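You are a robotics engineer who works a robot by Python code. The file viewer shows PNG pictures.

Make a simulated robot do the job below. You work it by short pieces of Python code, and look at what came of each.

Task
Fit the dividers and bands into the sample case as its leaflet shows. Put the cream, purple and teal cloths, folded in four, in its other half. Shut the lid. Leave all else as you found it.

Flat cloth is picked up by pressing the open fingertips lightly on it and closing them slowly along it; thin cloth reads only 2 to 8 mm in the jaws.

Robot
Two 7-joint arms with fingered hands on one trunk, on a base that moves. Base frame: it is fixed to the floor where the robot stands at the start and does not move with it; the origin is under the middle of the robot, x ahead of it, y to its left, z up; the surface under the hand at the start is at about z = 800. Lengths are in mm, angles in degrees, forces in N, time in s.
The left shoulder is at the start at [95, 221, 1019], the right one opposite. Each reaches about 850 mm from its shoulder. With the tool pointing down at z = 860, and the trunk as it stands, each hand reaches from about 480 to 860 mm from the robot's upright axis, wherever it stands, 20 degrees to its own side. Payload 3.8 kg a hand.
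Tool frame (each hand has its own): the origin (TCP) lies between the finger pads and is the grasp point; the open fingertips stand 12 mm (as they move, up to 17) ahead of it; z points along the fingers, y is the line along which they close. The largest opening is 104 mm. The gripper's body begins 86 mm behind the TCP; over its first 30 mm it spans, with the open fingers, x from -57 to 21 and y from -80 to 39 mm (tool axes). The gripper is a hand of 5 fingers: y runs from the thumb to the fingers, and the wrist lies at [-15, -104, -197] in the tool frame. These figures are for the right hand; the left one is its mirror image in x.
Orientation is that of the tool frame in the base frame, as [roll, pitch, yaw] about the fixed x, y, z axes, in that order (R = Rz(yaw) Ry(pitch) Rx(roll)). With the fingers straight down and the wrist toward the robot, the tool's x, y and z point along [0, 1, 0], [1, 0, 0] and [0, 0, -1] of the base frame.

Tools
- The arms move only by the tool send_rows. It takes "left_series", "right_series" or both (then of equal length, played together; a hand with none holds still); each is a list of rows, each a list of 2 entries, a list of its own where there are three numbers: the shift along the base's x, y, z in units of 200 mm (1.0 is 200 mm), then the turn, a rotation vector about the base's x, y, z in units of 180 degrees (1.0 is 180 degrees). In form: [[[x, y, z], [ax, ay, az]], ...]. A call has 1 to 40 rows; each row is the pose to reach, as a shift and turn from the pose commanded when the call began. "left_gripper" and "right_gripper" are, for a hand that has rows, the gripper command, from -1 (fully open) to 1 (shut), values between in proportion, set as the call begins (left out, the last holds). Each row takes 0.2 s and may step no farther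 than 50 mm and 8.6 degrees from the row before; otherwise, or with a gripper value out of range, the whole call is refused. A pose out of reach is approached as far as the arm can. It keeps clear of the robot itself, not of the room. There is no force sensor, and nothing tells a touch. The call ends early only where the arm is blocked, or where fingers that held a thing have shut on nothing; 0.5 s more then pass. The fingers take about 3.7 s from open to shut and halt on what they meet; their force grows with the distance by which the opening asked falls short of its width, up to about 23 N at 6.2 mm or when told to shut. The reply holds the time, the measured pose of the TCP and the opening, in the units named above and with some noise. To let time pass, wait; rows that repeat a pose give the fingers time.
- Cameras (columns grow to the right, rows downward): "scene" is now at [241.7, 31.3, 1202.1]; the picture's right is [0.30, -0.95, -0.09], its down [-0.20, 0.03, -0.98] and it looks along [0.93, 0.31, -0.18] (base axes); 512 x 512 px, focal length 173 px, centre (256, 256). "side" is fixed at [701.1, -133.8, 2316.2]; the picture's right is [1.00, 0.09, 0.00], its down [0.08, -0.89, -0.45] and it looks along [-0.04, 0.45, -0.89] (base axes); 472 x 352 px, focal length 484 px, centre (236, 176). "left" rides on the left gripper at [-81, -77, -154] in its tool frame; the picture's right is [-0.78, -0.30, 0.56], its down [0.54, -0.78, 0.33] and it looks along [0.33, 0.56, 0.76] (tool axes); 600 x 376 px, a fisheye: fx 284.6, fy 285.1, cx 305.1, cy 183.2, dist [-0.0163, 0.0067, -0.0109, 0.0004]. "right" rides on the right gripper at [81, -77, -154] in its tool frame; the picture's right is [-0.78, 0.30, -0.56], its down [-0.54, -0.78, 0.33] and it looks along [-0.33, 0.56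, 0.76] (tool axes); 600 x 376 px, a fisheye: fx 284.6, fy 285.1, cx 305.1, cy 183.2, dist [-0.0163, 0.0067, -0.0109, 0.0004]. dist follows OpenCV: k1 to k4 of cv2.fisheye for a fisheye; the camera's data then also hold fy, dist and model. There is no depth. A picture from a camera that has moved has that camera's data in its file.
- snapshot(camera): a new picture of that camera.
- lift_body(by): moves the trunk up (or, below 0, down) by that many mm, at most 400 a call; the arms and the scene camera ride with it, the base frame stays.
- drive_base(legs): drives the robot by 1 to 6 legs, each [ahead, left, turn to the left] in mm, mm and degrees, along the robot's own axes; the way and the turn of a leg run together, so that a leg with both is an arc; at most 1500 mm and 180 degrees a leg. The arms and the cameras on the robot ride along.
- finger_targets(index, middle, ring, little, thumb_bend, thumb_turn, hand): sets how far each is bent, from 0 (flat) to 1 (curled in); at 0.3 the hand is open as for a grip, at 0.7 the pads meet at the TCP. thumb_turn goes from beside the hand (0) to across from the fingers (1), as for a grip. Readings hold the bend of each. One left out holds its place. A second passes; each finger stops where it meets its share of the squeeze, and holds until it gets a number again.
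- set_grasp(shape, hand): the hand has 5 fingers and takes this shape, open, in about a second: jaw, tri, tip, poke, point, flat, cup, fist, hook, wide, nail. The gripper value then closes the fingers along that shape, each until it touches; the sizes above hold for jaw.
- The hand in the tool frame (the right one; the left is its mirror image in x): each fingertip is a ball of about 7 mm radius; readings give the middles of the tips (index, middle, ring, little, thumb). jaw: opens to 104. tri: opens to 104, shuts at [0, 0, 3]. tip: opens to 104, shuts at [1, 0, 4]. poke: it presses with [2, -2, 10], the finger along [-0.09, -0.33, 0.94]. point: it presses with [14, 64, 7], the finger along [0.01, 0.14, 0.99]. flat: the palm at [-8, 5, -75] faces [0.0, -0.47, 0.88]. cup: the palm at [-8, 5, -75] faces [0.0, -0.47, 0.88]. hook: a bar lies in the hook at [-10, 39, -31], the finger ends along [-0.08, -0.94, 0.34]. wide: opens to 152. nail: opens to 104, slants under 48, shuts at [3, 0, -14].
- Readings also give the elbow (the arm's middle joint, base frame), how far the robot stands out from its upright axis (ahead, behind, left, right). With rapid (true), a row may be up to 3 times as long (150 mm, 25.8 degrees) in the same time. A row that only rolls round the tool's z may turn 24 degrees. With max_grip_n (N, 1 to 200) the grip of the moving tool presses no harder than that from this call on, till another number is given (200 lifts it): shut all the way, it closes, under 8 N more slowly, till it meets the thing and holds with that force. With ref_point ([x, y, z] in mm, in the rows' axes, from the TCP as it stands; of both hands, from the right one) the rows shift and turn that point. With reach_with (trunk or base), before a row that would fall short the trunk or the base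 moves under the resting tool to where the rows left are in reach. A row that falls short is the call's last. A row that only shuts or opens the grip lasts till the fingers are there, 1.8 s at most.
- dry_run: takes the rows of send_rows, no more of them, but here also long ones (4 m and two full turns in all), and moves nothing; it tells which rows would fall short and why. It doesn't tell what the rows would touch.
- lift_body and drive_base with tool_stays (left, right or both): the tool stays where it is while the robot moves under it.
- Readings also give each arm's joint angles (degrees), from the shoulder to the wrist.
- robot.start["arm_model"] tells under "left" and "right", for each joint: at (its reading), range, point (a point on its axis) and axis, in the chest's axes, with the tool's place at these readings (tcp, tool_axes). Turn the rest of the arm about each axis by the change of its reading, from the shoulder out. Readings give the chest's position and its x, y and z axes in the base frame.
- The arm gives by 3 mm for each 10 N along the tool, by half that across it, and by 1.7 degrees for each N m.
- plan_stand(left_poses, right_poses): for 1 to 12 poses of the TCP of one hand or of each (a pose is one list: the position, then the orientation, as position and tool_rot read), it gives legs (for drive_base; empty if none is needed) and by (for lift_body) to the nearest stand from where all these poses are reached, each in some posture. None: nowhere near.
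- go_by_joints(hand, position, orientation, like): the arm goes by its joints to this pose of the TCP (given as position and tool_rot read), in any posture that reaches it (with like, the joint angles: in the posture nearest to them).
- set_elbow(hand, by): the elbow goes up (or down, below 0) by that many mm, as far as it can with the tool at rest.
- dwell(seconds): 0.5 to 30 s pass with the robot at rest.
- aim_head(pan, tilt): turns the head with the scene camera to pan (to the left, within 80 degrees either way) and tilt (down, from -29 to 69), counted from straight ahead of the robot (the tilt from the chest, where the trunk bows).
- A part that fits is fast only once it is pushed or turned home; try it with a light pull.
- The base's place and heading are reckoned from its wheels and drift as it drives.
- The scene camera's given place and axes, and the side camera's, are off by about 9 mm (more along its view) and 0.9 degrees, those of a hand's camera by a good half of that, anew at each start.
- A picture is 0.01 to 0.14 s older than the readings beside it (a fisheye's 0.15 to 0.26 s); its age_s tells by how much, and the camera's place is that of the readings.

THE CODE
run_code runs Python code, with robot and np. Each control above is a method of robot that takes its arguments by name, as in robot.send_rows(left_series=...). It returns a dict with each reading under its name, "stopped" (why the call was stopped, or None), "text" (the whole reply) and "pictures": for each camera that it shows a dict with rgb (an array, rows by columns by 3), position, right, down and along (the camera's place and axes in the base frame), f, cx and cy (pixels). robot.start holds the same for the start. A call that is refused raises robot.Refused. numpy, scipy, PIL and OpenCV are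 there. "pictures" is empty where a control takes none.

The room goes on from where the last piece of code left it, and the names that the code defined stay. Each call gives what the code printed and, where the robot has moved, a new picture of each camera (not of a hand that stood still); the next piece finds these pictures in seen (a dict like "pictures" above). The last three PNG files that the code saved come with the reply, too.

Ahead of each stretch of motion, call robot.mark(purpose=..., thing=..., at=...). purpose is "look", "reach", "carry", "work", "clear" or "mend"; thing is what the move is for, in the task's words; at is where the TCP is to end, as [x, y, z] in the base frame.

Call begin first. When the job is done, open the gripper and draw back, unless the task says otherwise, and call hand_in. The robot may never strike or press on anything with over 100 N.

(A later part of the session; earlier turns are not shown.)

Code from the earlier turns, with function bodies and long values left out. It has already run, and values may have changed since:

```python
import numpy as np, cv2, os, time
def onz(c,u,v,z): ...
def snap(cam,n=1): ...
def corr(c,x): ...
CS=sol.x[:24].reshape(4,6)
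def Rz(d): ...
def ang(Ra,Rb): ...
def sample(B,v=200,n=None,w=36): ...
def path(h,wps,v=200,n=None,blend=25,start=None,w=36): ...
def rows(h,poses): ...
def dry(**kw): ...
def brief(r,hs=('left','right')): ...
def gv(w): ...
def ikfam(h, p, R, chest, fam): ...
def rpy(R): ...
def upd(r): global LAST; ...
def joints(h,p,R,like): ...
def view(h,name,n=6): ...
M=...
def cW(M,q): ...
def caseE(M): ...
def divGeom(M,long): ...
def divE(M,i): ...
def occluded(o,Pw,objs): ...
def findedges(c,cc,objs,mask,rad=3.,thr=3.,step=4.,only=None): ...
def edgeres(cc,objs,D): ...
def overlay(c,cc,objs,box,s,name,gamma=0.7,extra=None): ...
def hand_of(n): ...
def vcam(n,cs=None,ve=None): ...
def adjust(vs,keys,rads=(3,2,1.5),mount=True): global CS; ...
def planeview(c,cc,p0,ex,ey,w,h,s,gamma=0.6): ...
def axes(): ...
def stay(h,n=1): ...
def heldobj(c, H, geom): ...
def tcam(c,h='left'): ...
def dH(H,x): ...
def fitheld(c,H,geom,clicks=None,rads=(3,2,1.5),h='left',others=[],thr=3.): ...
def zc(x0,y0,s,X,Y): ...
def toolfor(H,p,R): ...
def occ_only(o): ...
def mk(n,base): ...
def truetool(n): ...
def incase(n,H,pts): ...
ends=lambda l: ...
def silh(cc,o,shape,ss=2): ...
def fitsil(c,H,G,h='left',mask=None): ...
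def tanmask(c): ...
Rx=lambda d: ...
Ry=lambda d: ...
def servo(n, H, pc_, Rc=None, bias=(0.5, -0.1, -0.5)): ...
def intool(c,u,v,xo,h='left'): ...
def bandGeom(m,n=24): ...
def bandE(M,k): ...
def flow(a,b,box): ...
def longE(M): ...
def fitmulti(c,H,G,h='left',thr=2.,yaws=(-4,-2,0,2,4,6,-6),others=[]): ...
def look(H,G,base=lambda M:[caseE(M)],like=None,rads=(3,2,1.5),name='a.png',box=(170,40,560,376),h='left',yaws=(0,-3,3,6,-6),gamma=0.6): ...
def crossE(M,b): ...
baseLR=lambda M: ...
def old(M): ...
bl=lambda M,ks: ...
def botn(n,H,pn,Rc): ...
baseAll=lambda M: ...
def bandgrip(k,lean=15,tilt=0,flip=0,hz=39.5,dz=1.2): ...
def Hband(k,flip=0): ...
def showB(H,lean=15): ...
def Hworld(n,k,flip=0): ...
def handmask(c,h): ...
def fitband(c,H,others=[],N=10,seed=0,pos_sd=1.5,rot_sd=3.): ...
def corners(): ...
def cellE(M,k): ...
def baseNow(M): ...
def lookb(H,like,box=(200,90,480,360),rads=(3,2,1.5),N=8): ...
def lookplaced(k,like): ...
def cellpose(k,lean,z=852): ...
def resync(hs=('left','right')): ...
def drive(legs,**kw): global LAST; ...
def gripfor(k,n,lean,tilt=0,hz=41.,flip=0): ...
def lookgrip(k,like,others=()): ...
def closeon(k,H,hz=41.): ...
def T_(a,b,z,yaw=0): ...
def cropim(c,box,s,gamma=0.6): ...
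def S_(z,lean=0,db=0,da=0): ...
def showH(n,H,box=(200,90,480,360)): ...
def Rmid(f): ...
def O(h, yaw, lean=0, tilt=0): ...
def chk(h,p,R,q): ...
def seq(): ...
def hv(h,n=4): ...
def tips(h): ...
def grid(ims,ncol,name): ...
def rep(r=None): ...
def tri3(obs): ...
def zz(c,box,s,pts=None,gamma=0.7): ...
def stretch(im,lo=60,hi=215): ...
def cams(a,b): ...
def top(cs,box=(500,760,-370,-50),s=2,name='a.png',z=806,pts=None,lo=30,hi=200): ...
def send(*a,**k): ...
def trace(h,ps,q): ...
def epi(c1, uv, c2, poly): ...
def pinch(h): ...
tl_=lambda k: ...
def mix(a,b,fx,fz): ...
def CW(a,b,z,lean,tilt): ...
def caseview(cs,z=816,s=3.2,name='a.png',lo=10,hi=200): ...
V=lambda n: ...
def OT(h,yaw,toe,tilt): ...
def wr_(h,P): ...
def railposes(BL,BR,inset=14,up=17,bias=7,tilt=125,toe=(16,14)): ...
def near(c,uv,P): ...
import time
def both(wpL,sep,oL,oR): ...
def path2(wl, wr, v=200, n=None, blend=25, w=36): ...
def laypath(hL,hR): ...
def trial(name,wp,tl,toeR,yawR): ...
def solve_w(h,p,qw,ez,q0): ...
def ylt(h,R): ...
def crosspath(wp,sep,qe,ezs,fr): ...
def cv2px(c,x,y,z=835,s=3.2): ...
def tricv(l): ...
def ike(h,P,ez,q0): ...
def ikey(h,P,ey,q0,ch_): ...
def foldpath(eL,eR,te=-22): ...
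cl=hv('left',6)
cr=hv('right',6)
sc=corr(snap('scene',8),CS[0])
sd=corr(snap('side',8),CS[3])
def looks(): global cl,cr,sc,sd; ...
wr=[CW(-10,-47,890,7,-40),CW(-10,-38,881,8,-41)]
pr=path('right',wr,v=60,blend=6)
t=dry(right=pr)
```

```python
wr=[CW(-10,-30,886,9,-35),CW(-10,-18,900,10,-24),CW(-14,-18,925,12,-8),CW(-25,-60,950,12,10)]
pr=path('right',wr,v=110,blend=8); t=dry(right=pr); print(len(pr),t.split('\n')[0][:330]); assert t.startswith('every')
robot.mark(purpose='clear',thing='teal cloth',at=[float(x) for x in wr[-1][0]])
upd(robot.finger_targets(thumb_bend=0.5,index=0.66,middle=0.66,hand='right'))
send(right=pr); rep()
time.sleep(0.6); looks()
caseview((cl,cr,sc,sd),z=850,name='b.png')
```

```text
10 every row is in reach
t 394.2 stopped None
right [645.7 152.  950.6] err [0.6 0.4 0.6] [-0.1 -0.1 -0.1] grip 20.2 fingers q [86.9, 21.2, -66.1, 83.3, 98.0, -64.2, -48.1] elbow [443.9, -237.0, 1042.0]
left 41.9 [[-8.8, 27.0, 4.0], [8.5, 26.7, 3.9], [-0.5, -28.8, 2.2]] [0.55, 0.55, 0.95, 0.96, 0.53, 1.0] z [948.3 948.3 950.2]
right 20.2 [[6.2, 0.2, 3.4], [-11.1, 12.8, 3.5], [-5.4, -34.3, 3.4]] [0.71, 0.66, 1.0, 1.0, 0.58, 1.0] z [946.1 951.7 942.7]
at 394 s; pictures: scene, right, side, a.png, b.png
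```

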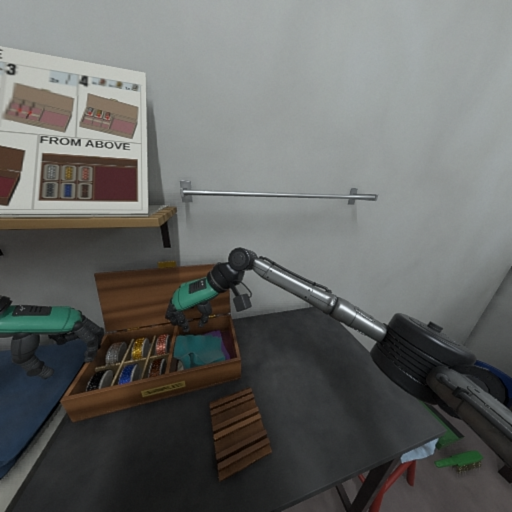

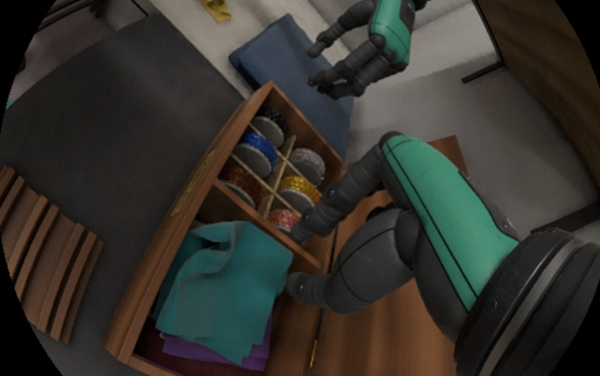

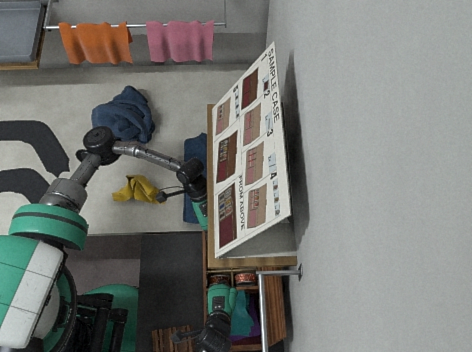

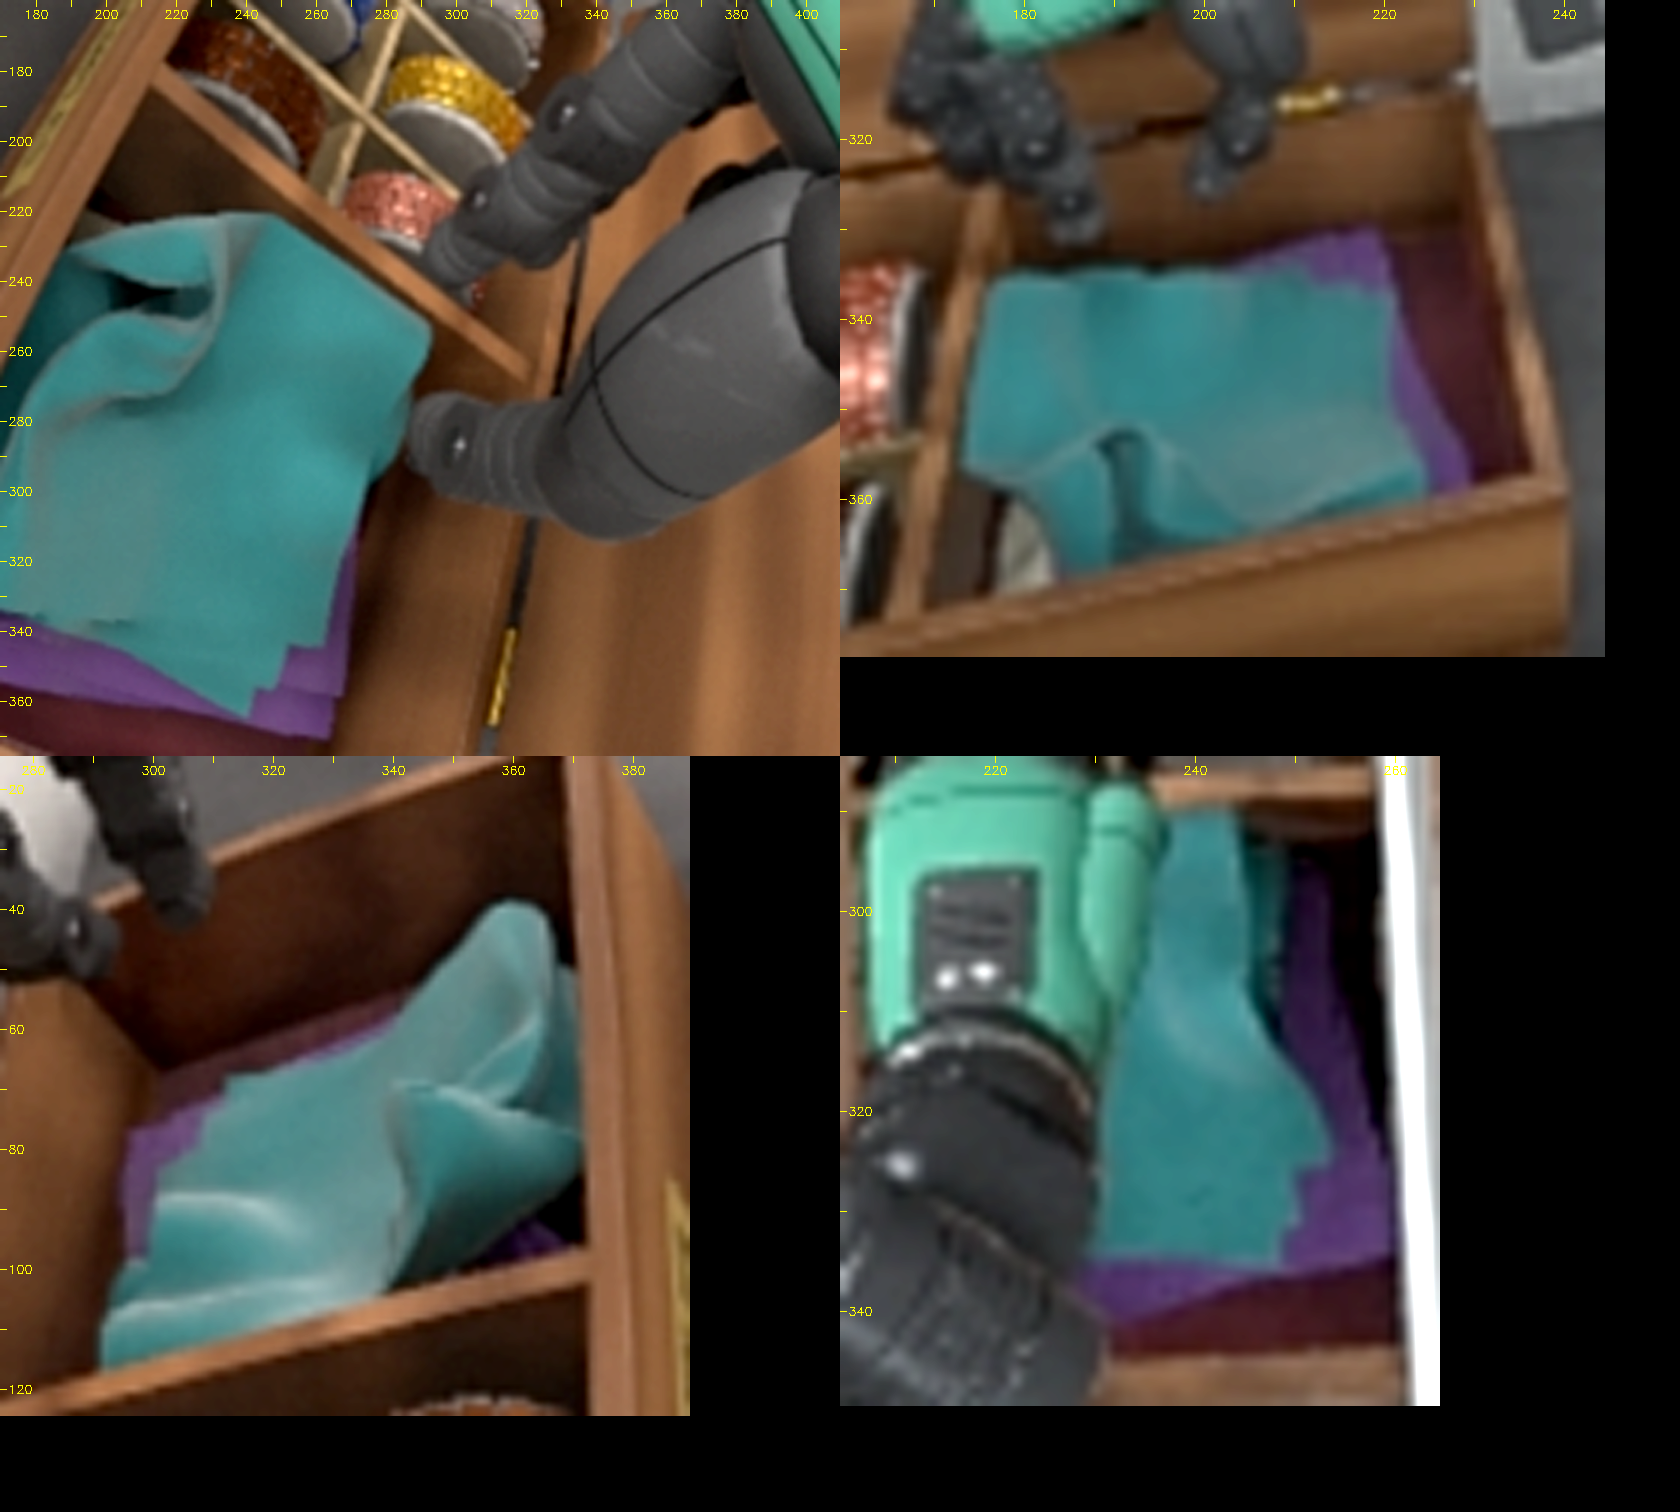

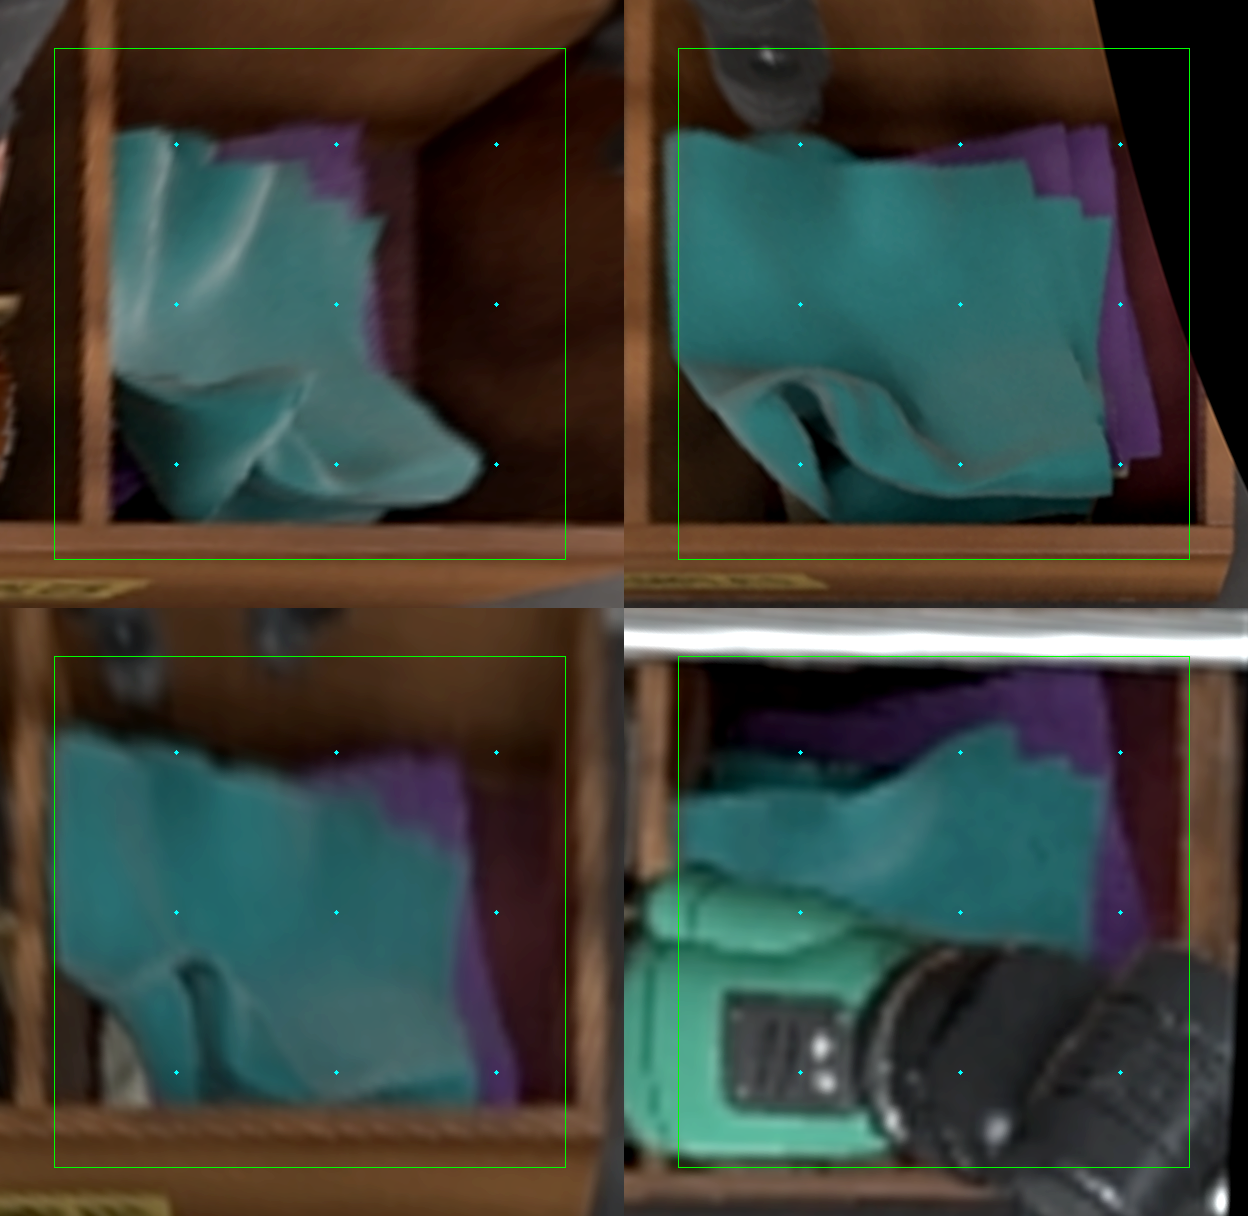

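```python
def tricv(l,z=850):
    P,e=tri3([(c,*cv2px(c,x,y,z)) for c,x,y in l]); d=Rz(M['cth']).T@(P-[M['cx'],M['cy'],0]); return d.round(),e
print('ear tip',tricv([(cl,308,374),(cr,808-624,372),(sc,198,960-608)]))
print('crest back',tricv([(cr,668-624,135),(sc,62,730-608),(sd,682-624,800-608)]))
print('crest front',tricv([(cr,680-624,360),(sc,58,965-608)]))
print('roll right end',tricv([(cl,478,455),(cr,1108-624,465),(sc,470,1065-608)]))
print('ear base front',tricv([(cl,212,510),(cr,828-624,505)]))
print('back right corner',tricv([(cl,382,218),(cr,1110-624,218),(sc,465,850-608)]))
# check of the case's place after the sidestep: rim lines drawn in the right hand's picture
rim=np.array([cW(M,(a,b,873)) for a,b in[(-88,-180),(-88,180),(88,180),(88,-180),(-79.75,-171.7),(-79.75,-12),(79.75,-12)]])
grid([zz(cr,(90,60,400,376),2.6,rim),zz(sc,(60,300,250,430),4.2,rim)],2,'a.png')
```

```text
ear tip (array([-36., -63., 875.]), [0.9, 3.0, 1.4])
crest back (array([ 36., -20., 869.]), [2.5, 0.1, 0.8])
crest front (array([-18., -14., 852.]), [0.1, 0.0])
roll right end (array([ -48., -144.,  850.]), [0.8, 3.3, 0.8])
ear base front (array([-64., -60., 852.]), [0.6, 0.9])
back right corner (array([  45., -143.,  825.]), [0.4, 1.4, 0.6])
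at 394 s; pictures: a.png
```

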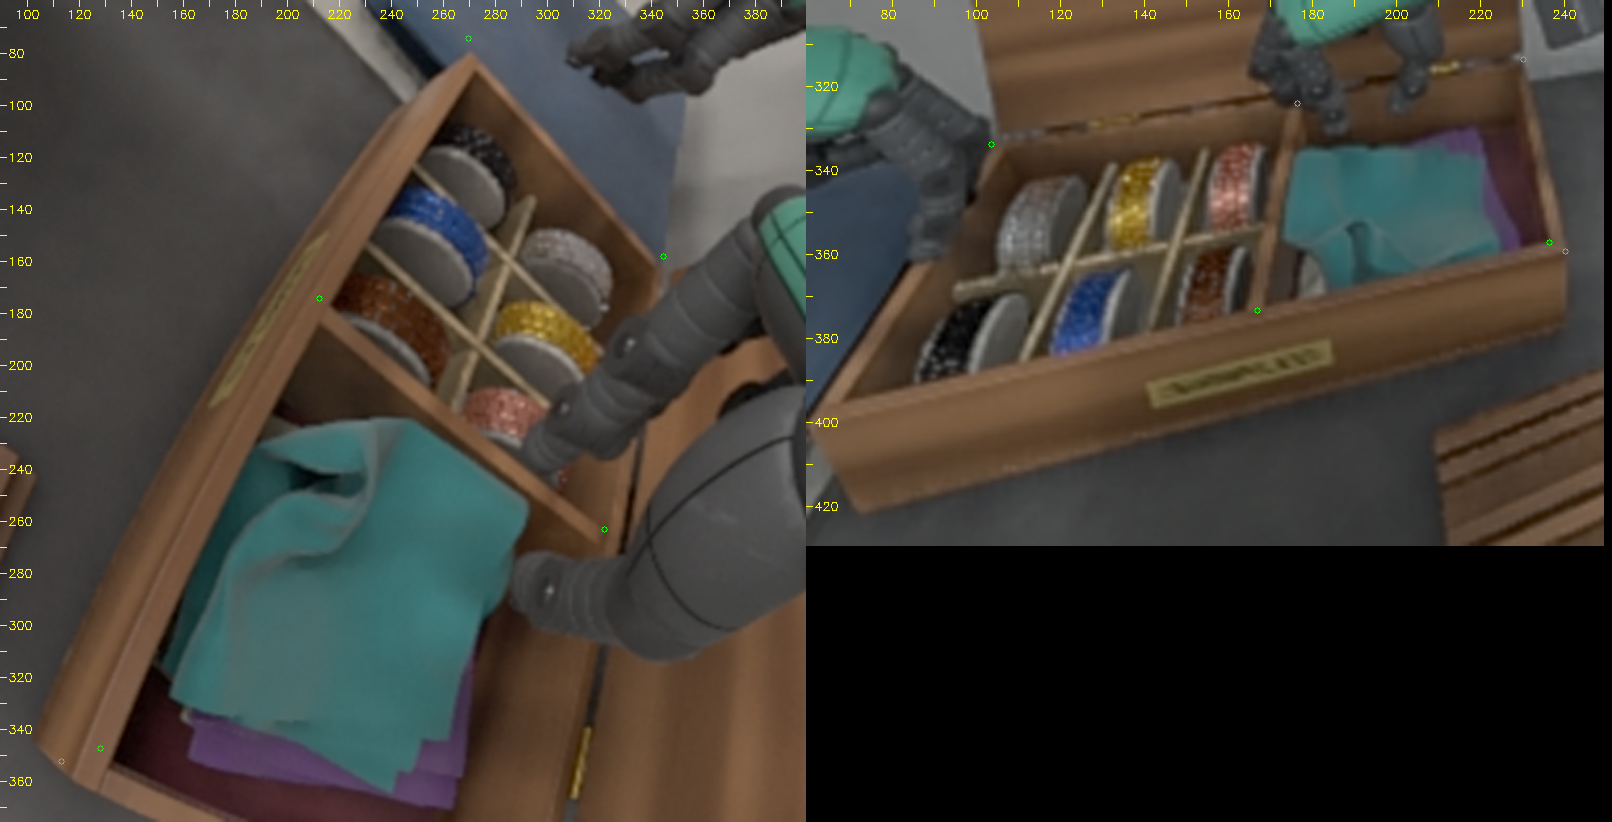

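```python
P=onz(cr,*cv2px(cr,808-624,372,850),875); print(Rz(M['cth']).T@(P-[M['cx'],M['cy'],0]))
wr=[CW(-38,-66,920,6,4),CW(-42,-67,900,4,2)]
pr=path('right',wr,n=7,blend=8); t=dry(right=pr); assert t.startswith('every'),t
robot.mark(purpose='mend',thing='teal cloth',at=[float(x) for x in cW(M,(-42,-67,868))])
send(right=pr,rg=gv(32)); rep()
time.sleep(0.5); looks()
tp=tips('right')[[0,1,4]]; dn=np.vstack([tp-[0,0,32],cW(M,(-39,-67,875))])
grid([stretch(zz(cr,(220,170,370,340),4.5,dn,gamma=0.8),10,170),stretch(zz(sc,(160,315,245,388),9,dn,gamma=0.8),10,170),stretch(zz(cl,(295,15,400,125),6,dn,gamma=0.8),10,170)],2,'a.png')
```

```text
[-34.1 -65.3 875. ]
t 396.0 stopped None
right [629.1 143.  899.7] err [-0.1  0.6 -0.3] [-0.1 -0.   0.1] grip 33.1 tri q [87.4, 18.8, -71.7, 80.1, 97.4, -68.9, -43.7] elbow [448.1, -225.0, 1039.9]
left 41.9 [[-8.8, 27.0, 4.0], [8.5, 26.7, 3.9], [-0.5, -28.8, 2.2]] [0.55, 0.55, 0.95, 0.96, 0.53, 1.0] z [948.3 948.3 950.2]
right 33.1 [[9.5, 22.8, 3.8], [-9.0, 23.5, 4.0], [-0.1, -23.8, 2.7]] [0.58, 0.58, 0.95, 0.96, 0.57, 1.0] z [896.  897.1 896.2]
at 396 s; pictures: scene, right, side, a.png
```

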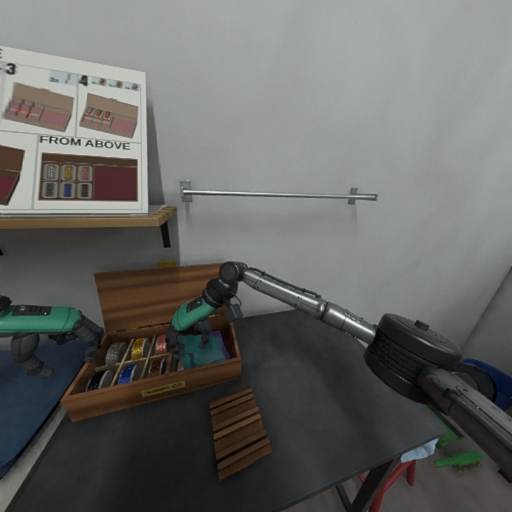

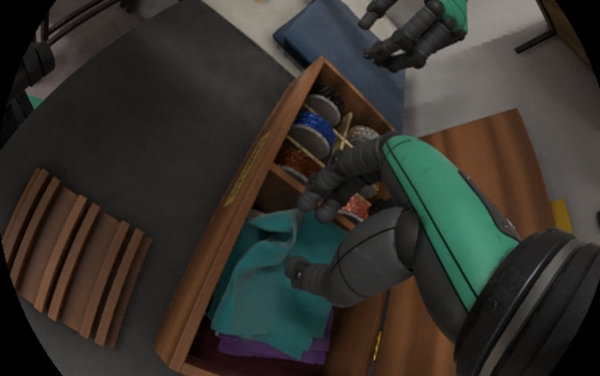

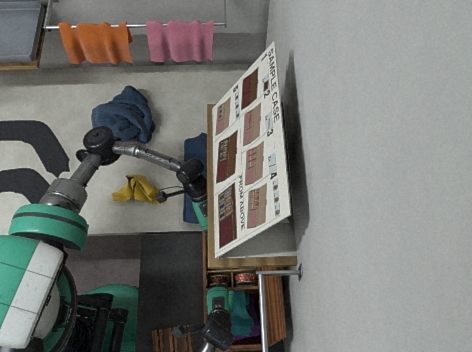

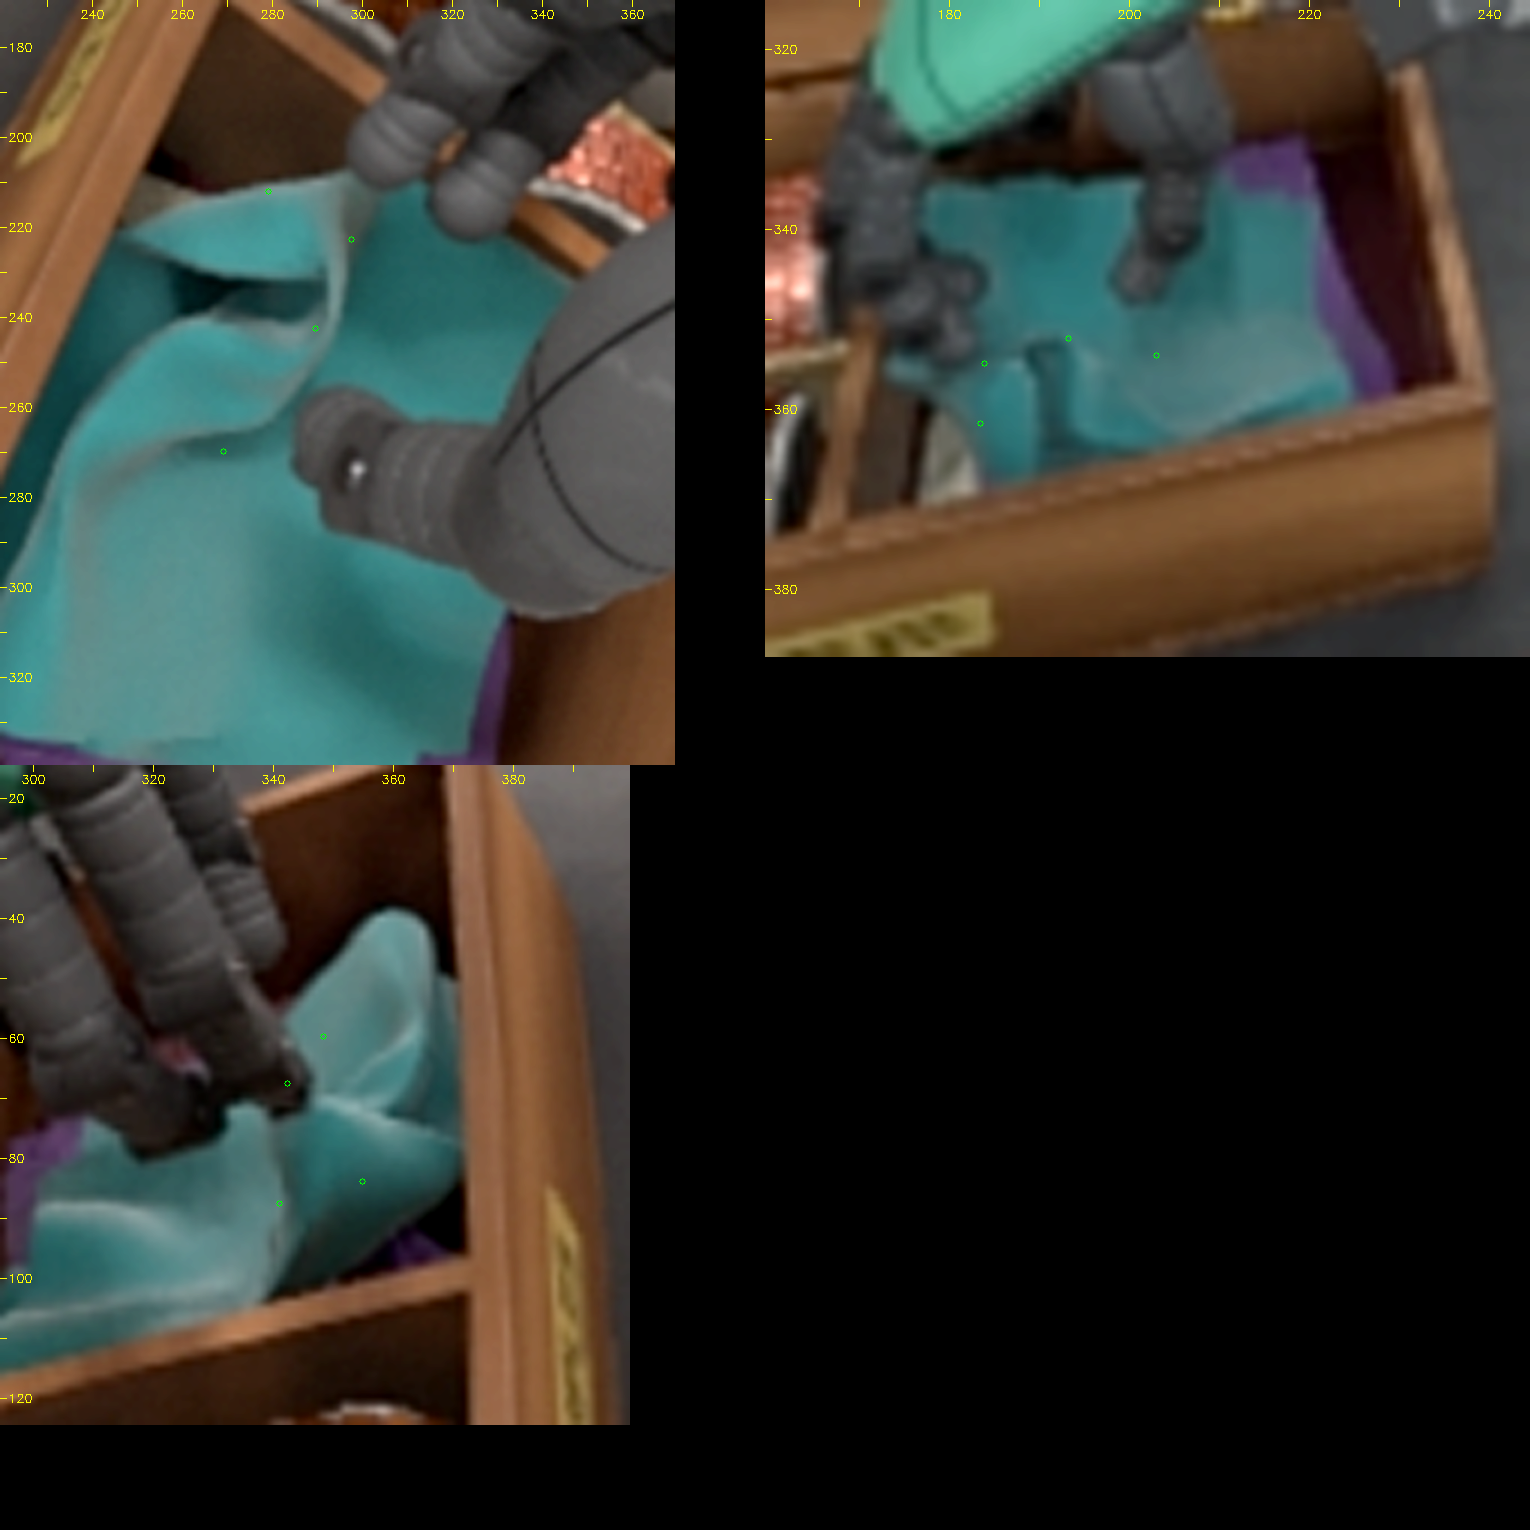

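```python
pr=[CW(-41,-66,892,4,2),CW(-39.5,-64.5,880,4,2),CW(-39,-64,871,4,2),CW(-39,-64,866,4,2)]
send(right=pr,quiet=True)
send(right=stay('right',2),rg=1,max_grip_n=10); rep()
time.sleep(0.5); looks()
grid([stretch(zz(cr,(220,170,370,340),4.5,gamma=0.8),10,170),stretch(zz(sc,(160,315,245,388),9,gamma=0.8),10,170),stretch(zz(cl,(295,15,400,125),6,gamma=0.8),10,170)],2,'a.png')
```

```text
t 400.6 stopped None
right [631.7 145.8 866.7] err [-0.   0.   0.7] [0.  0.  0.1] grip 0.0 tri q [84.3, 18.1, -72.7, 78.5, 95.6, -66.6, -45.9] elbow [444.9, -221.0, 1025.0]
left 41.9 [[-8.8, 27.0, 4.0], [8.5, 26.7, 3.9], [-0.5, -28.8, 2.2]] [0.55, 0.55, 0.95, 0.96, 0.53, 1.0] z [948.3 948.3 950.2]
right 0.0 [[9.1, 0.8, 3.1], [-9.9, 0.2, 4.7], [-0.3, -12.1, 3.7]] [0.7, 0.71, 1.0, 1.0, 0.7, 1.0] z [863.  862.7 862.6]
at 401 s; pictures: scene, right, side, a.png
```

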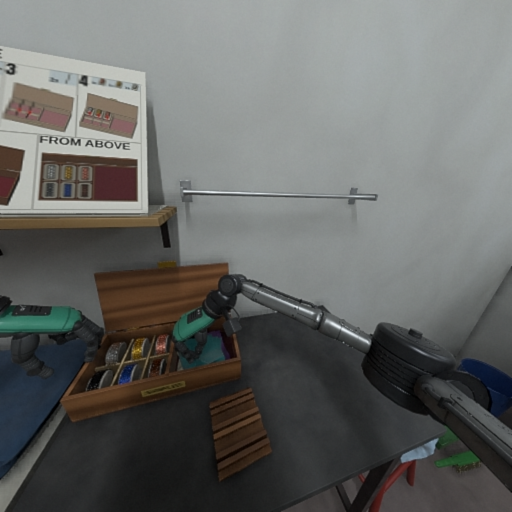

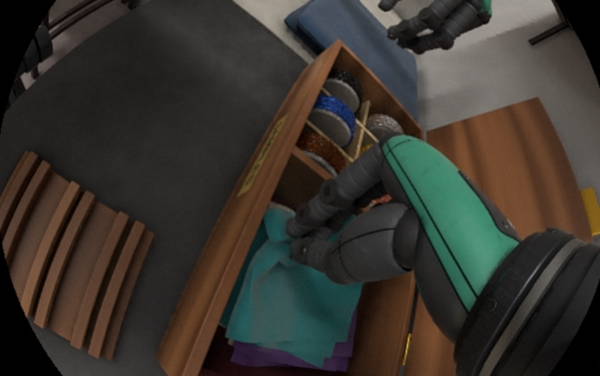

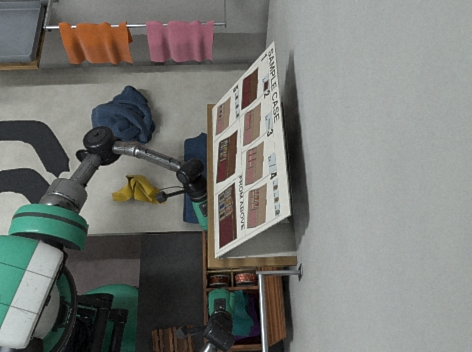

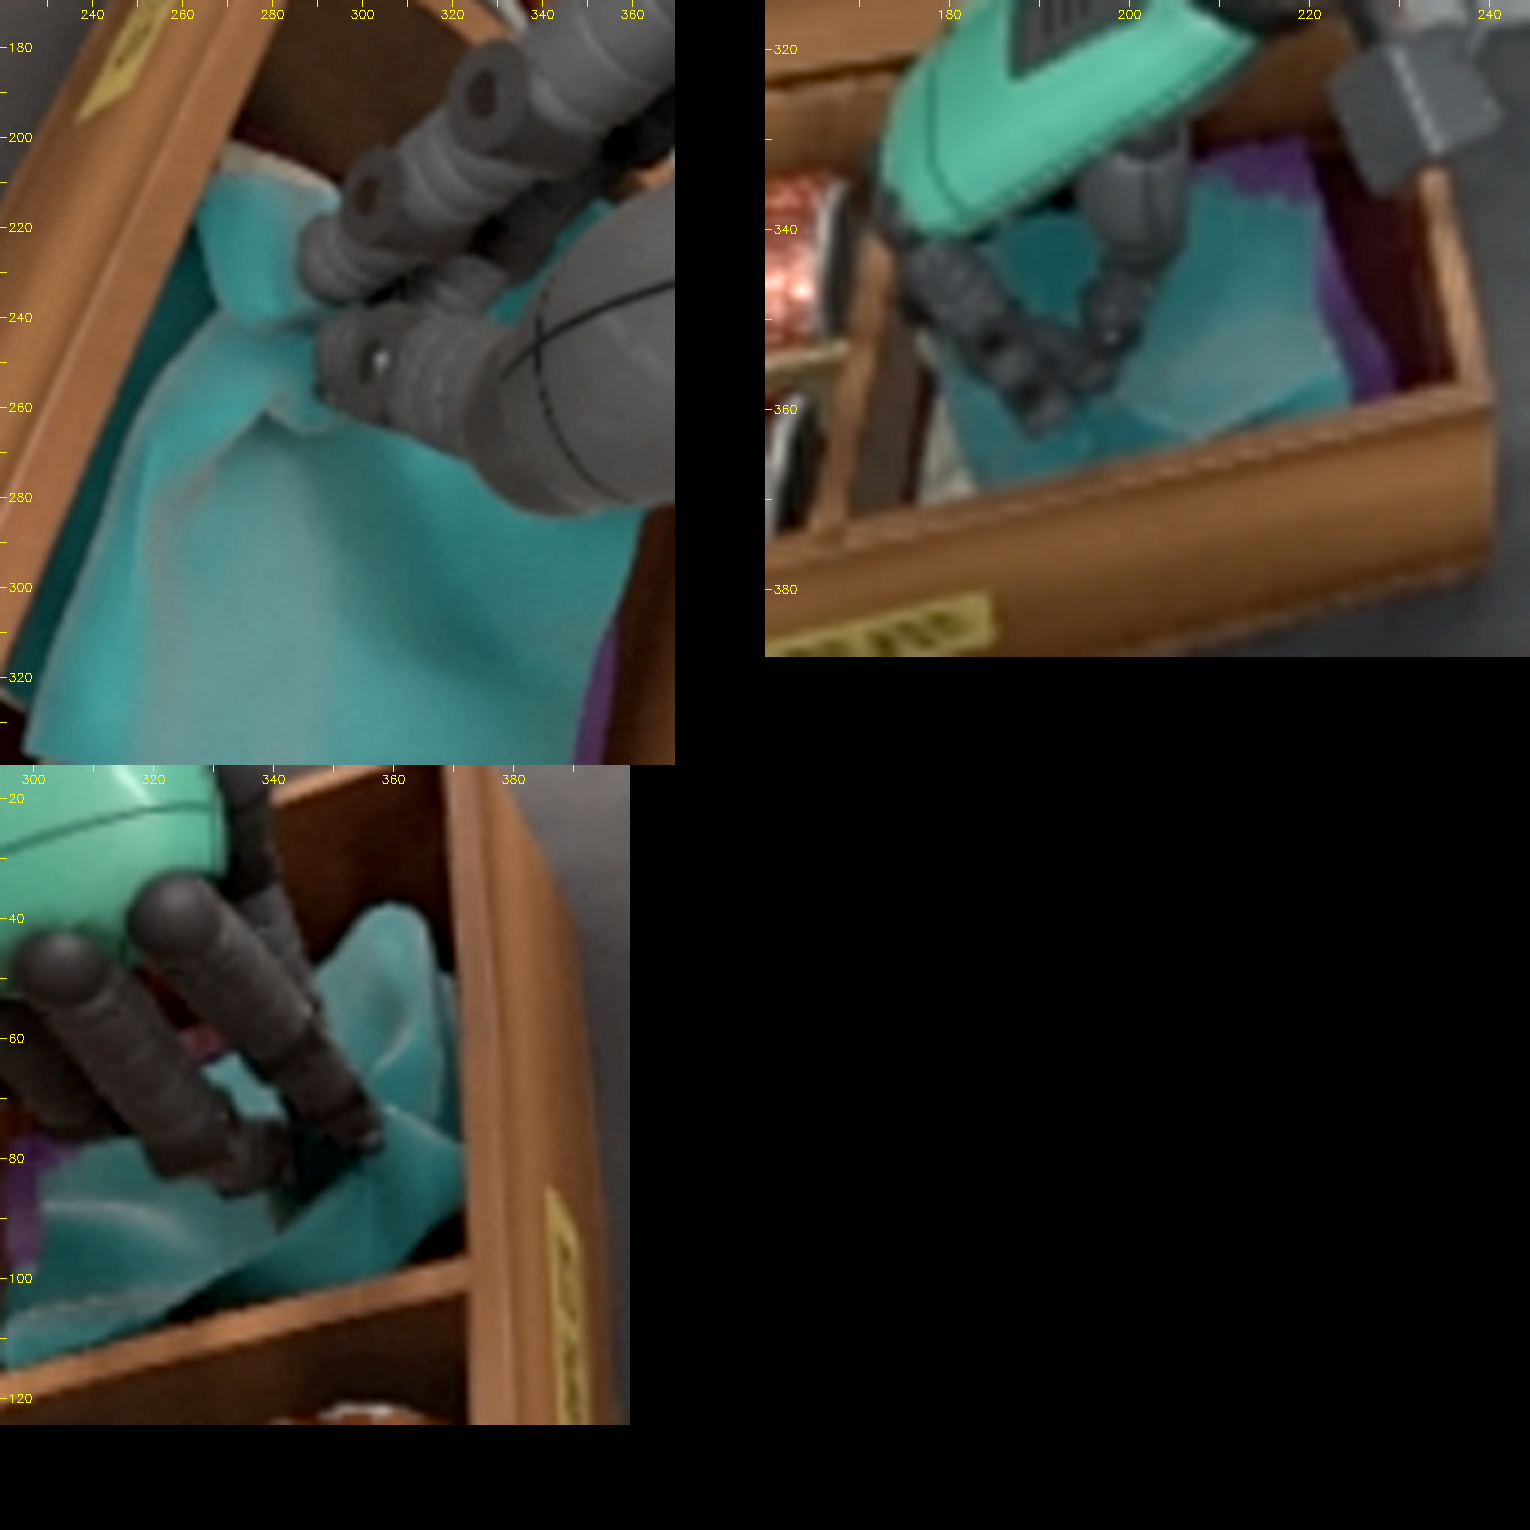

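```python
pr=[CW(-41,-61,871,4,1),CW(-45,-55,877,4,-1),CW(-49,-48,879,4,-3)]
send(right=pr); rep()
time.sleep(0.5); looks()
def look3():
    grid([stretch(zz(cr,(220,170,370,340),4.5,gamma=0.8),10,170),stretch(zz(sc,(160,315,245,388),9,gamma=0.8),10,170),stretch(zz(cl,(295,15,400,125),6,gamma=0.8),10,170)],2,'a.png')
look3()
```

```text
t 401.6 stopped None
right [619.9 161.  879.3] err [0.2 0.7 0.3] [-0.1 -0.2 -0. ] grip 0.0 tri q [87.9, 14.8, -74.9, 79.2, 92.5, -69.2, -39.4] elbow [452.2, -204.0, 1040.9]
left 41.9 [[-8.8, 27.0, 4.0], [8.5, 26.7, 3.9], [-0.5, -28.8, 2.2]] [0.55, 0.55, 0.95, 0.96, 0.53, 1.0] z [948.2 948.2 950.1]
right 0.0 [[9.1, 0.8, 3.1], [-9.9, 0.2, 4.7], [-0.3, -12.1, 3.7]] [0.7, 0.71, 1.0, 1.0, 0.7, 1.0] z [875.5 875.3 876.3]
at 402 s; pictures: scene, right, side, a.png
```

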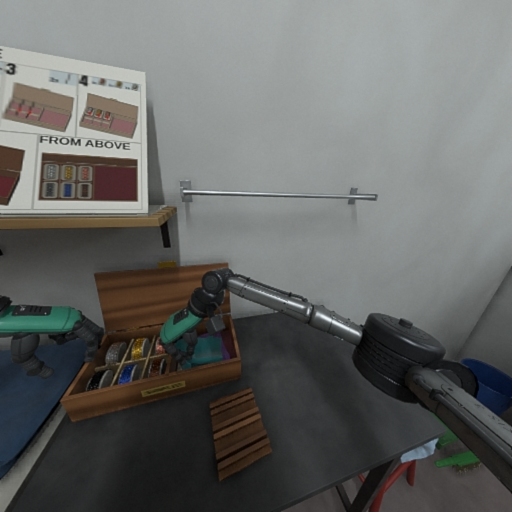

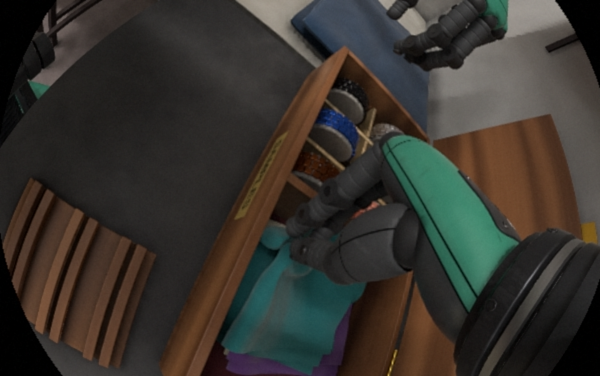

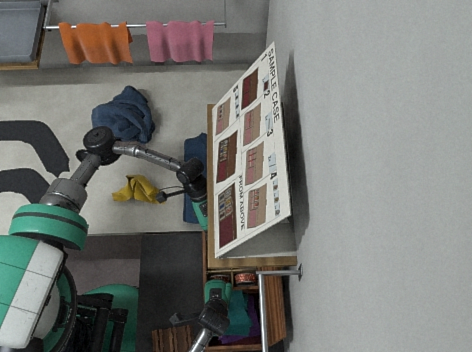

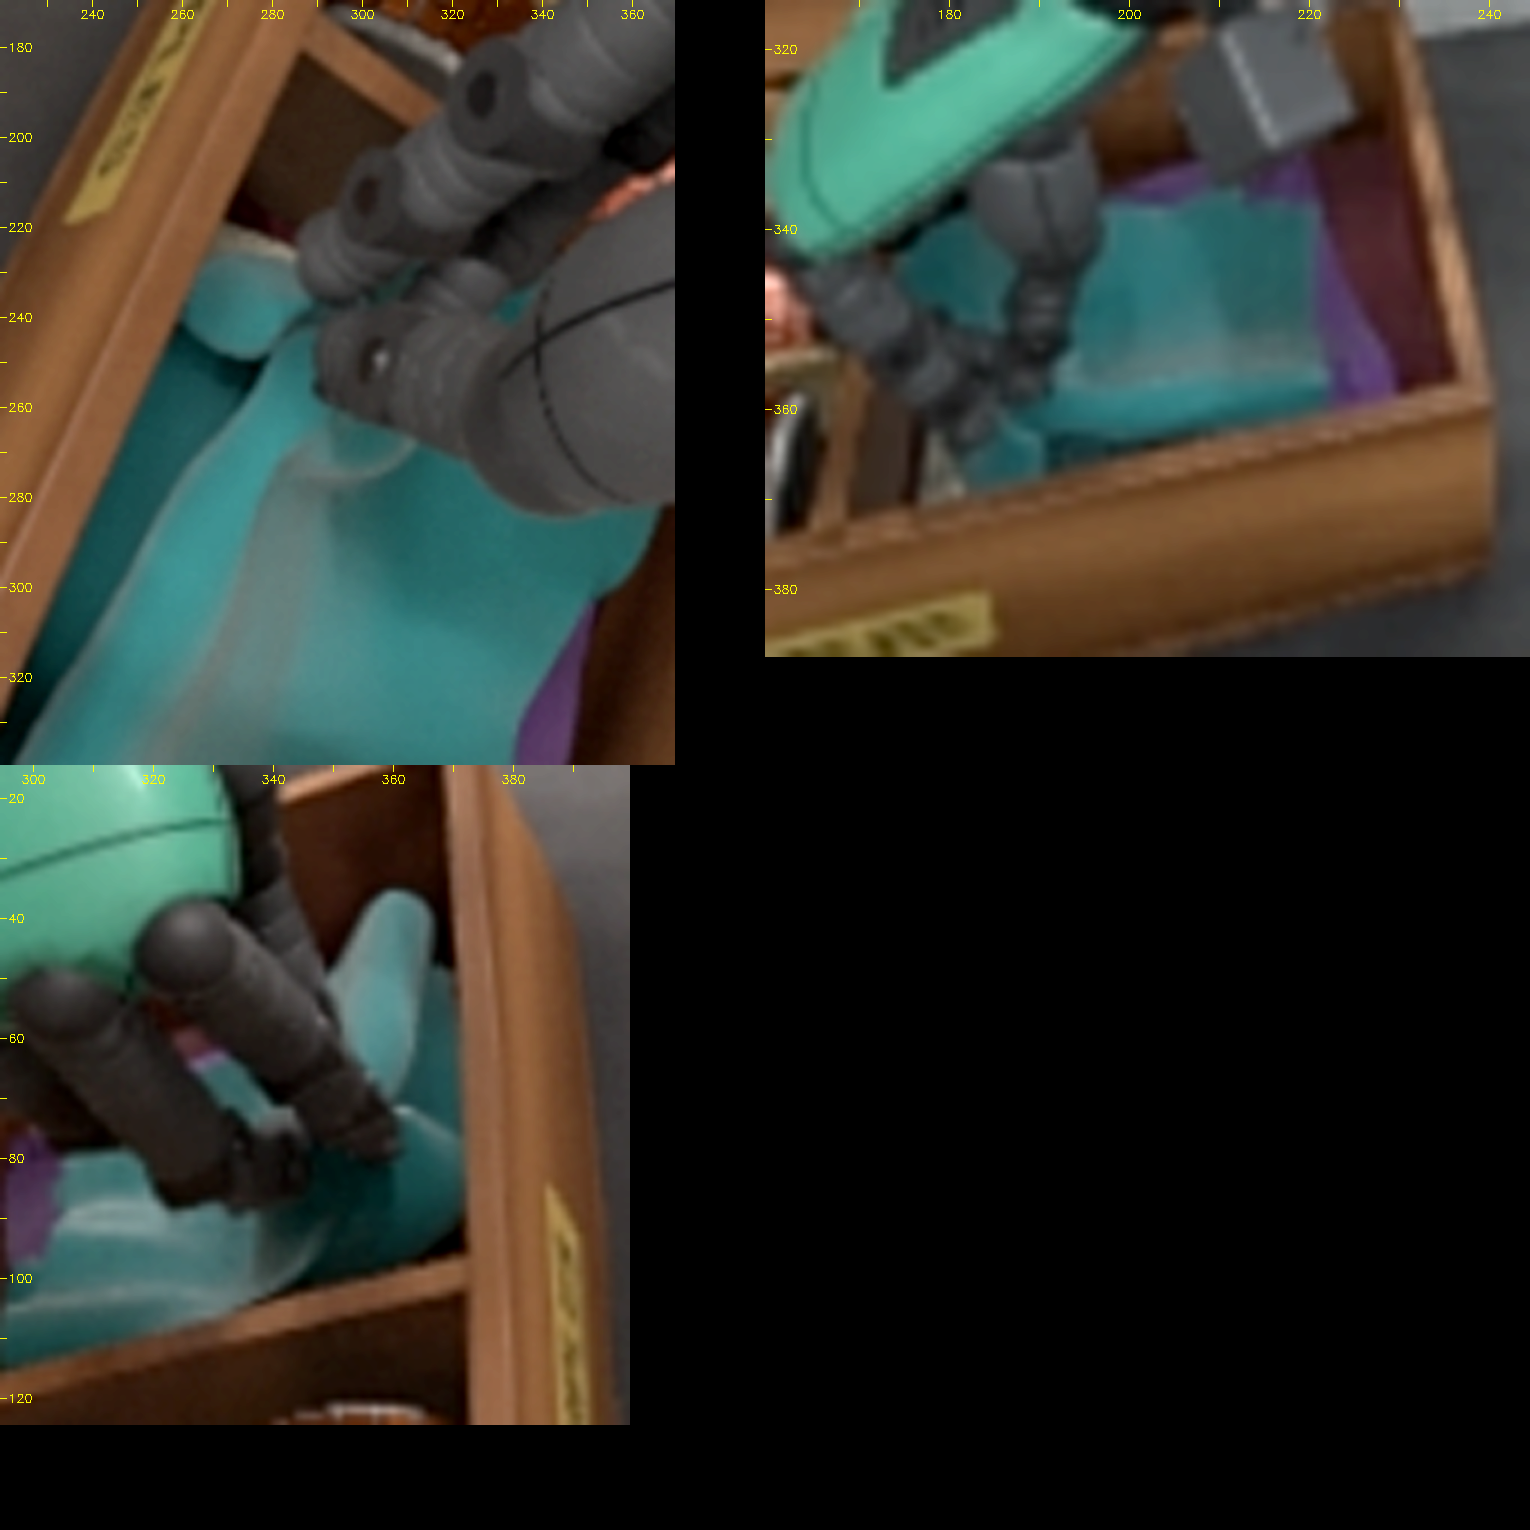

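```python
pr=[CW(-52,-42,879,4,-5),CW(-56,-36,876,3,-7),CW(-58,-32,872,2,-8)]
send(right=pr); rep()
time.sleep(0.5); looks(); look3()
```

```text
t 402.6 stopped None
right [608.8 175.8 872.6] err [0.1 0.8 0.6] [-0.1 -0.   0.1] grip 0.0 tri q [90.5, 9.9, -78.4, 75.8, 92.1, -71.7, -35.7] elbow [457.0, -178.9, 1052.1]
left 41.9 [[-8.8, 27.0, 4.0], [8.5, 26.7, 3.9], [-0.5, -28.8, 2.2]] [0.55, 0.55, 0.95, 0.96, 0.53, 1.0] z [948.1 948.1 950. ]
right 0.0 [[9.1, 0.8, 3.1], [-9.9, 0.2, 4.7], [-0.3, -12.1, 3.7]] [0.7, 0.71, 1.0, 1.0, 0.7, 1.0] z [869.1 868.3 870.7]
at 403 s; pictures: scene, right, side, a.png
```

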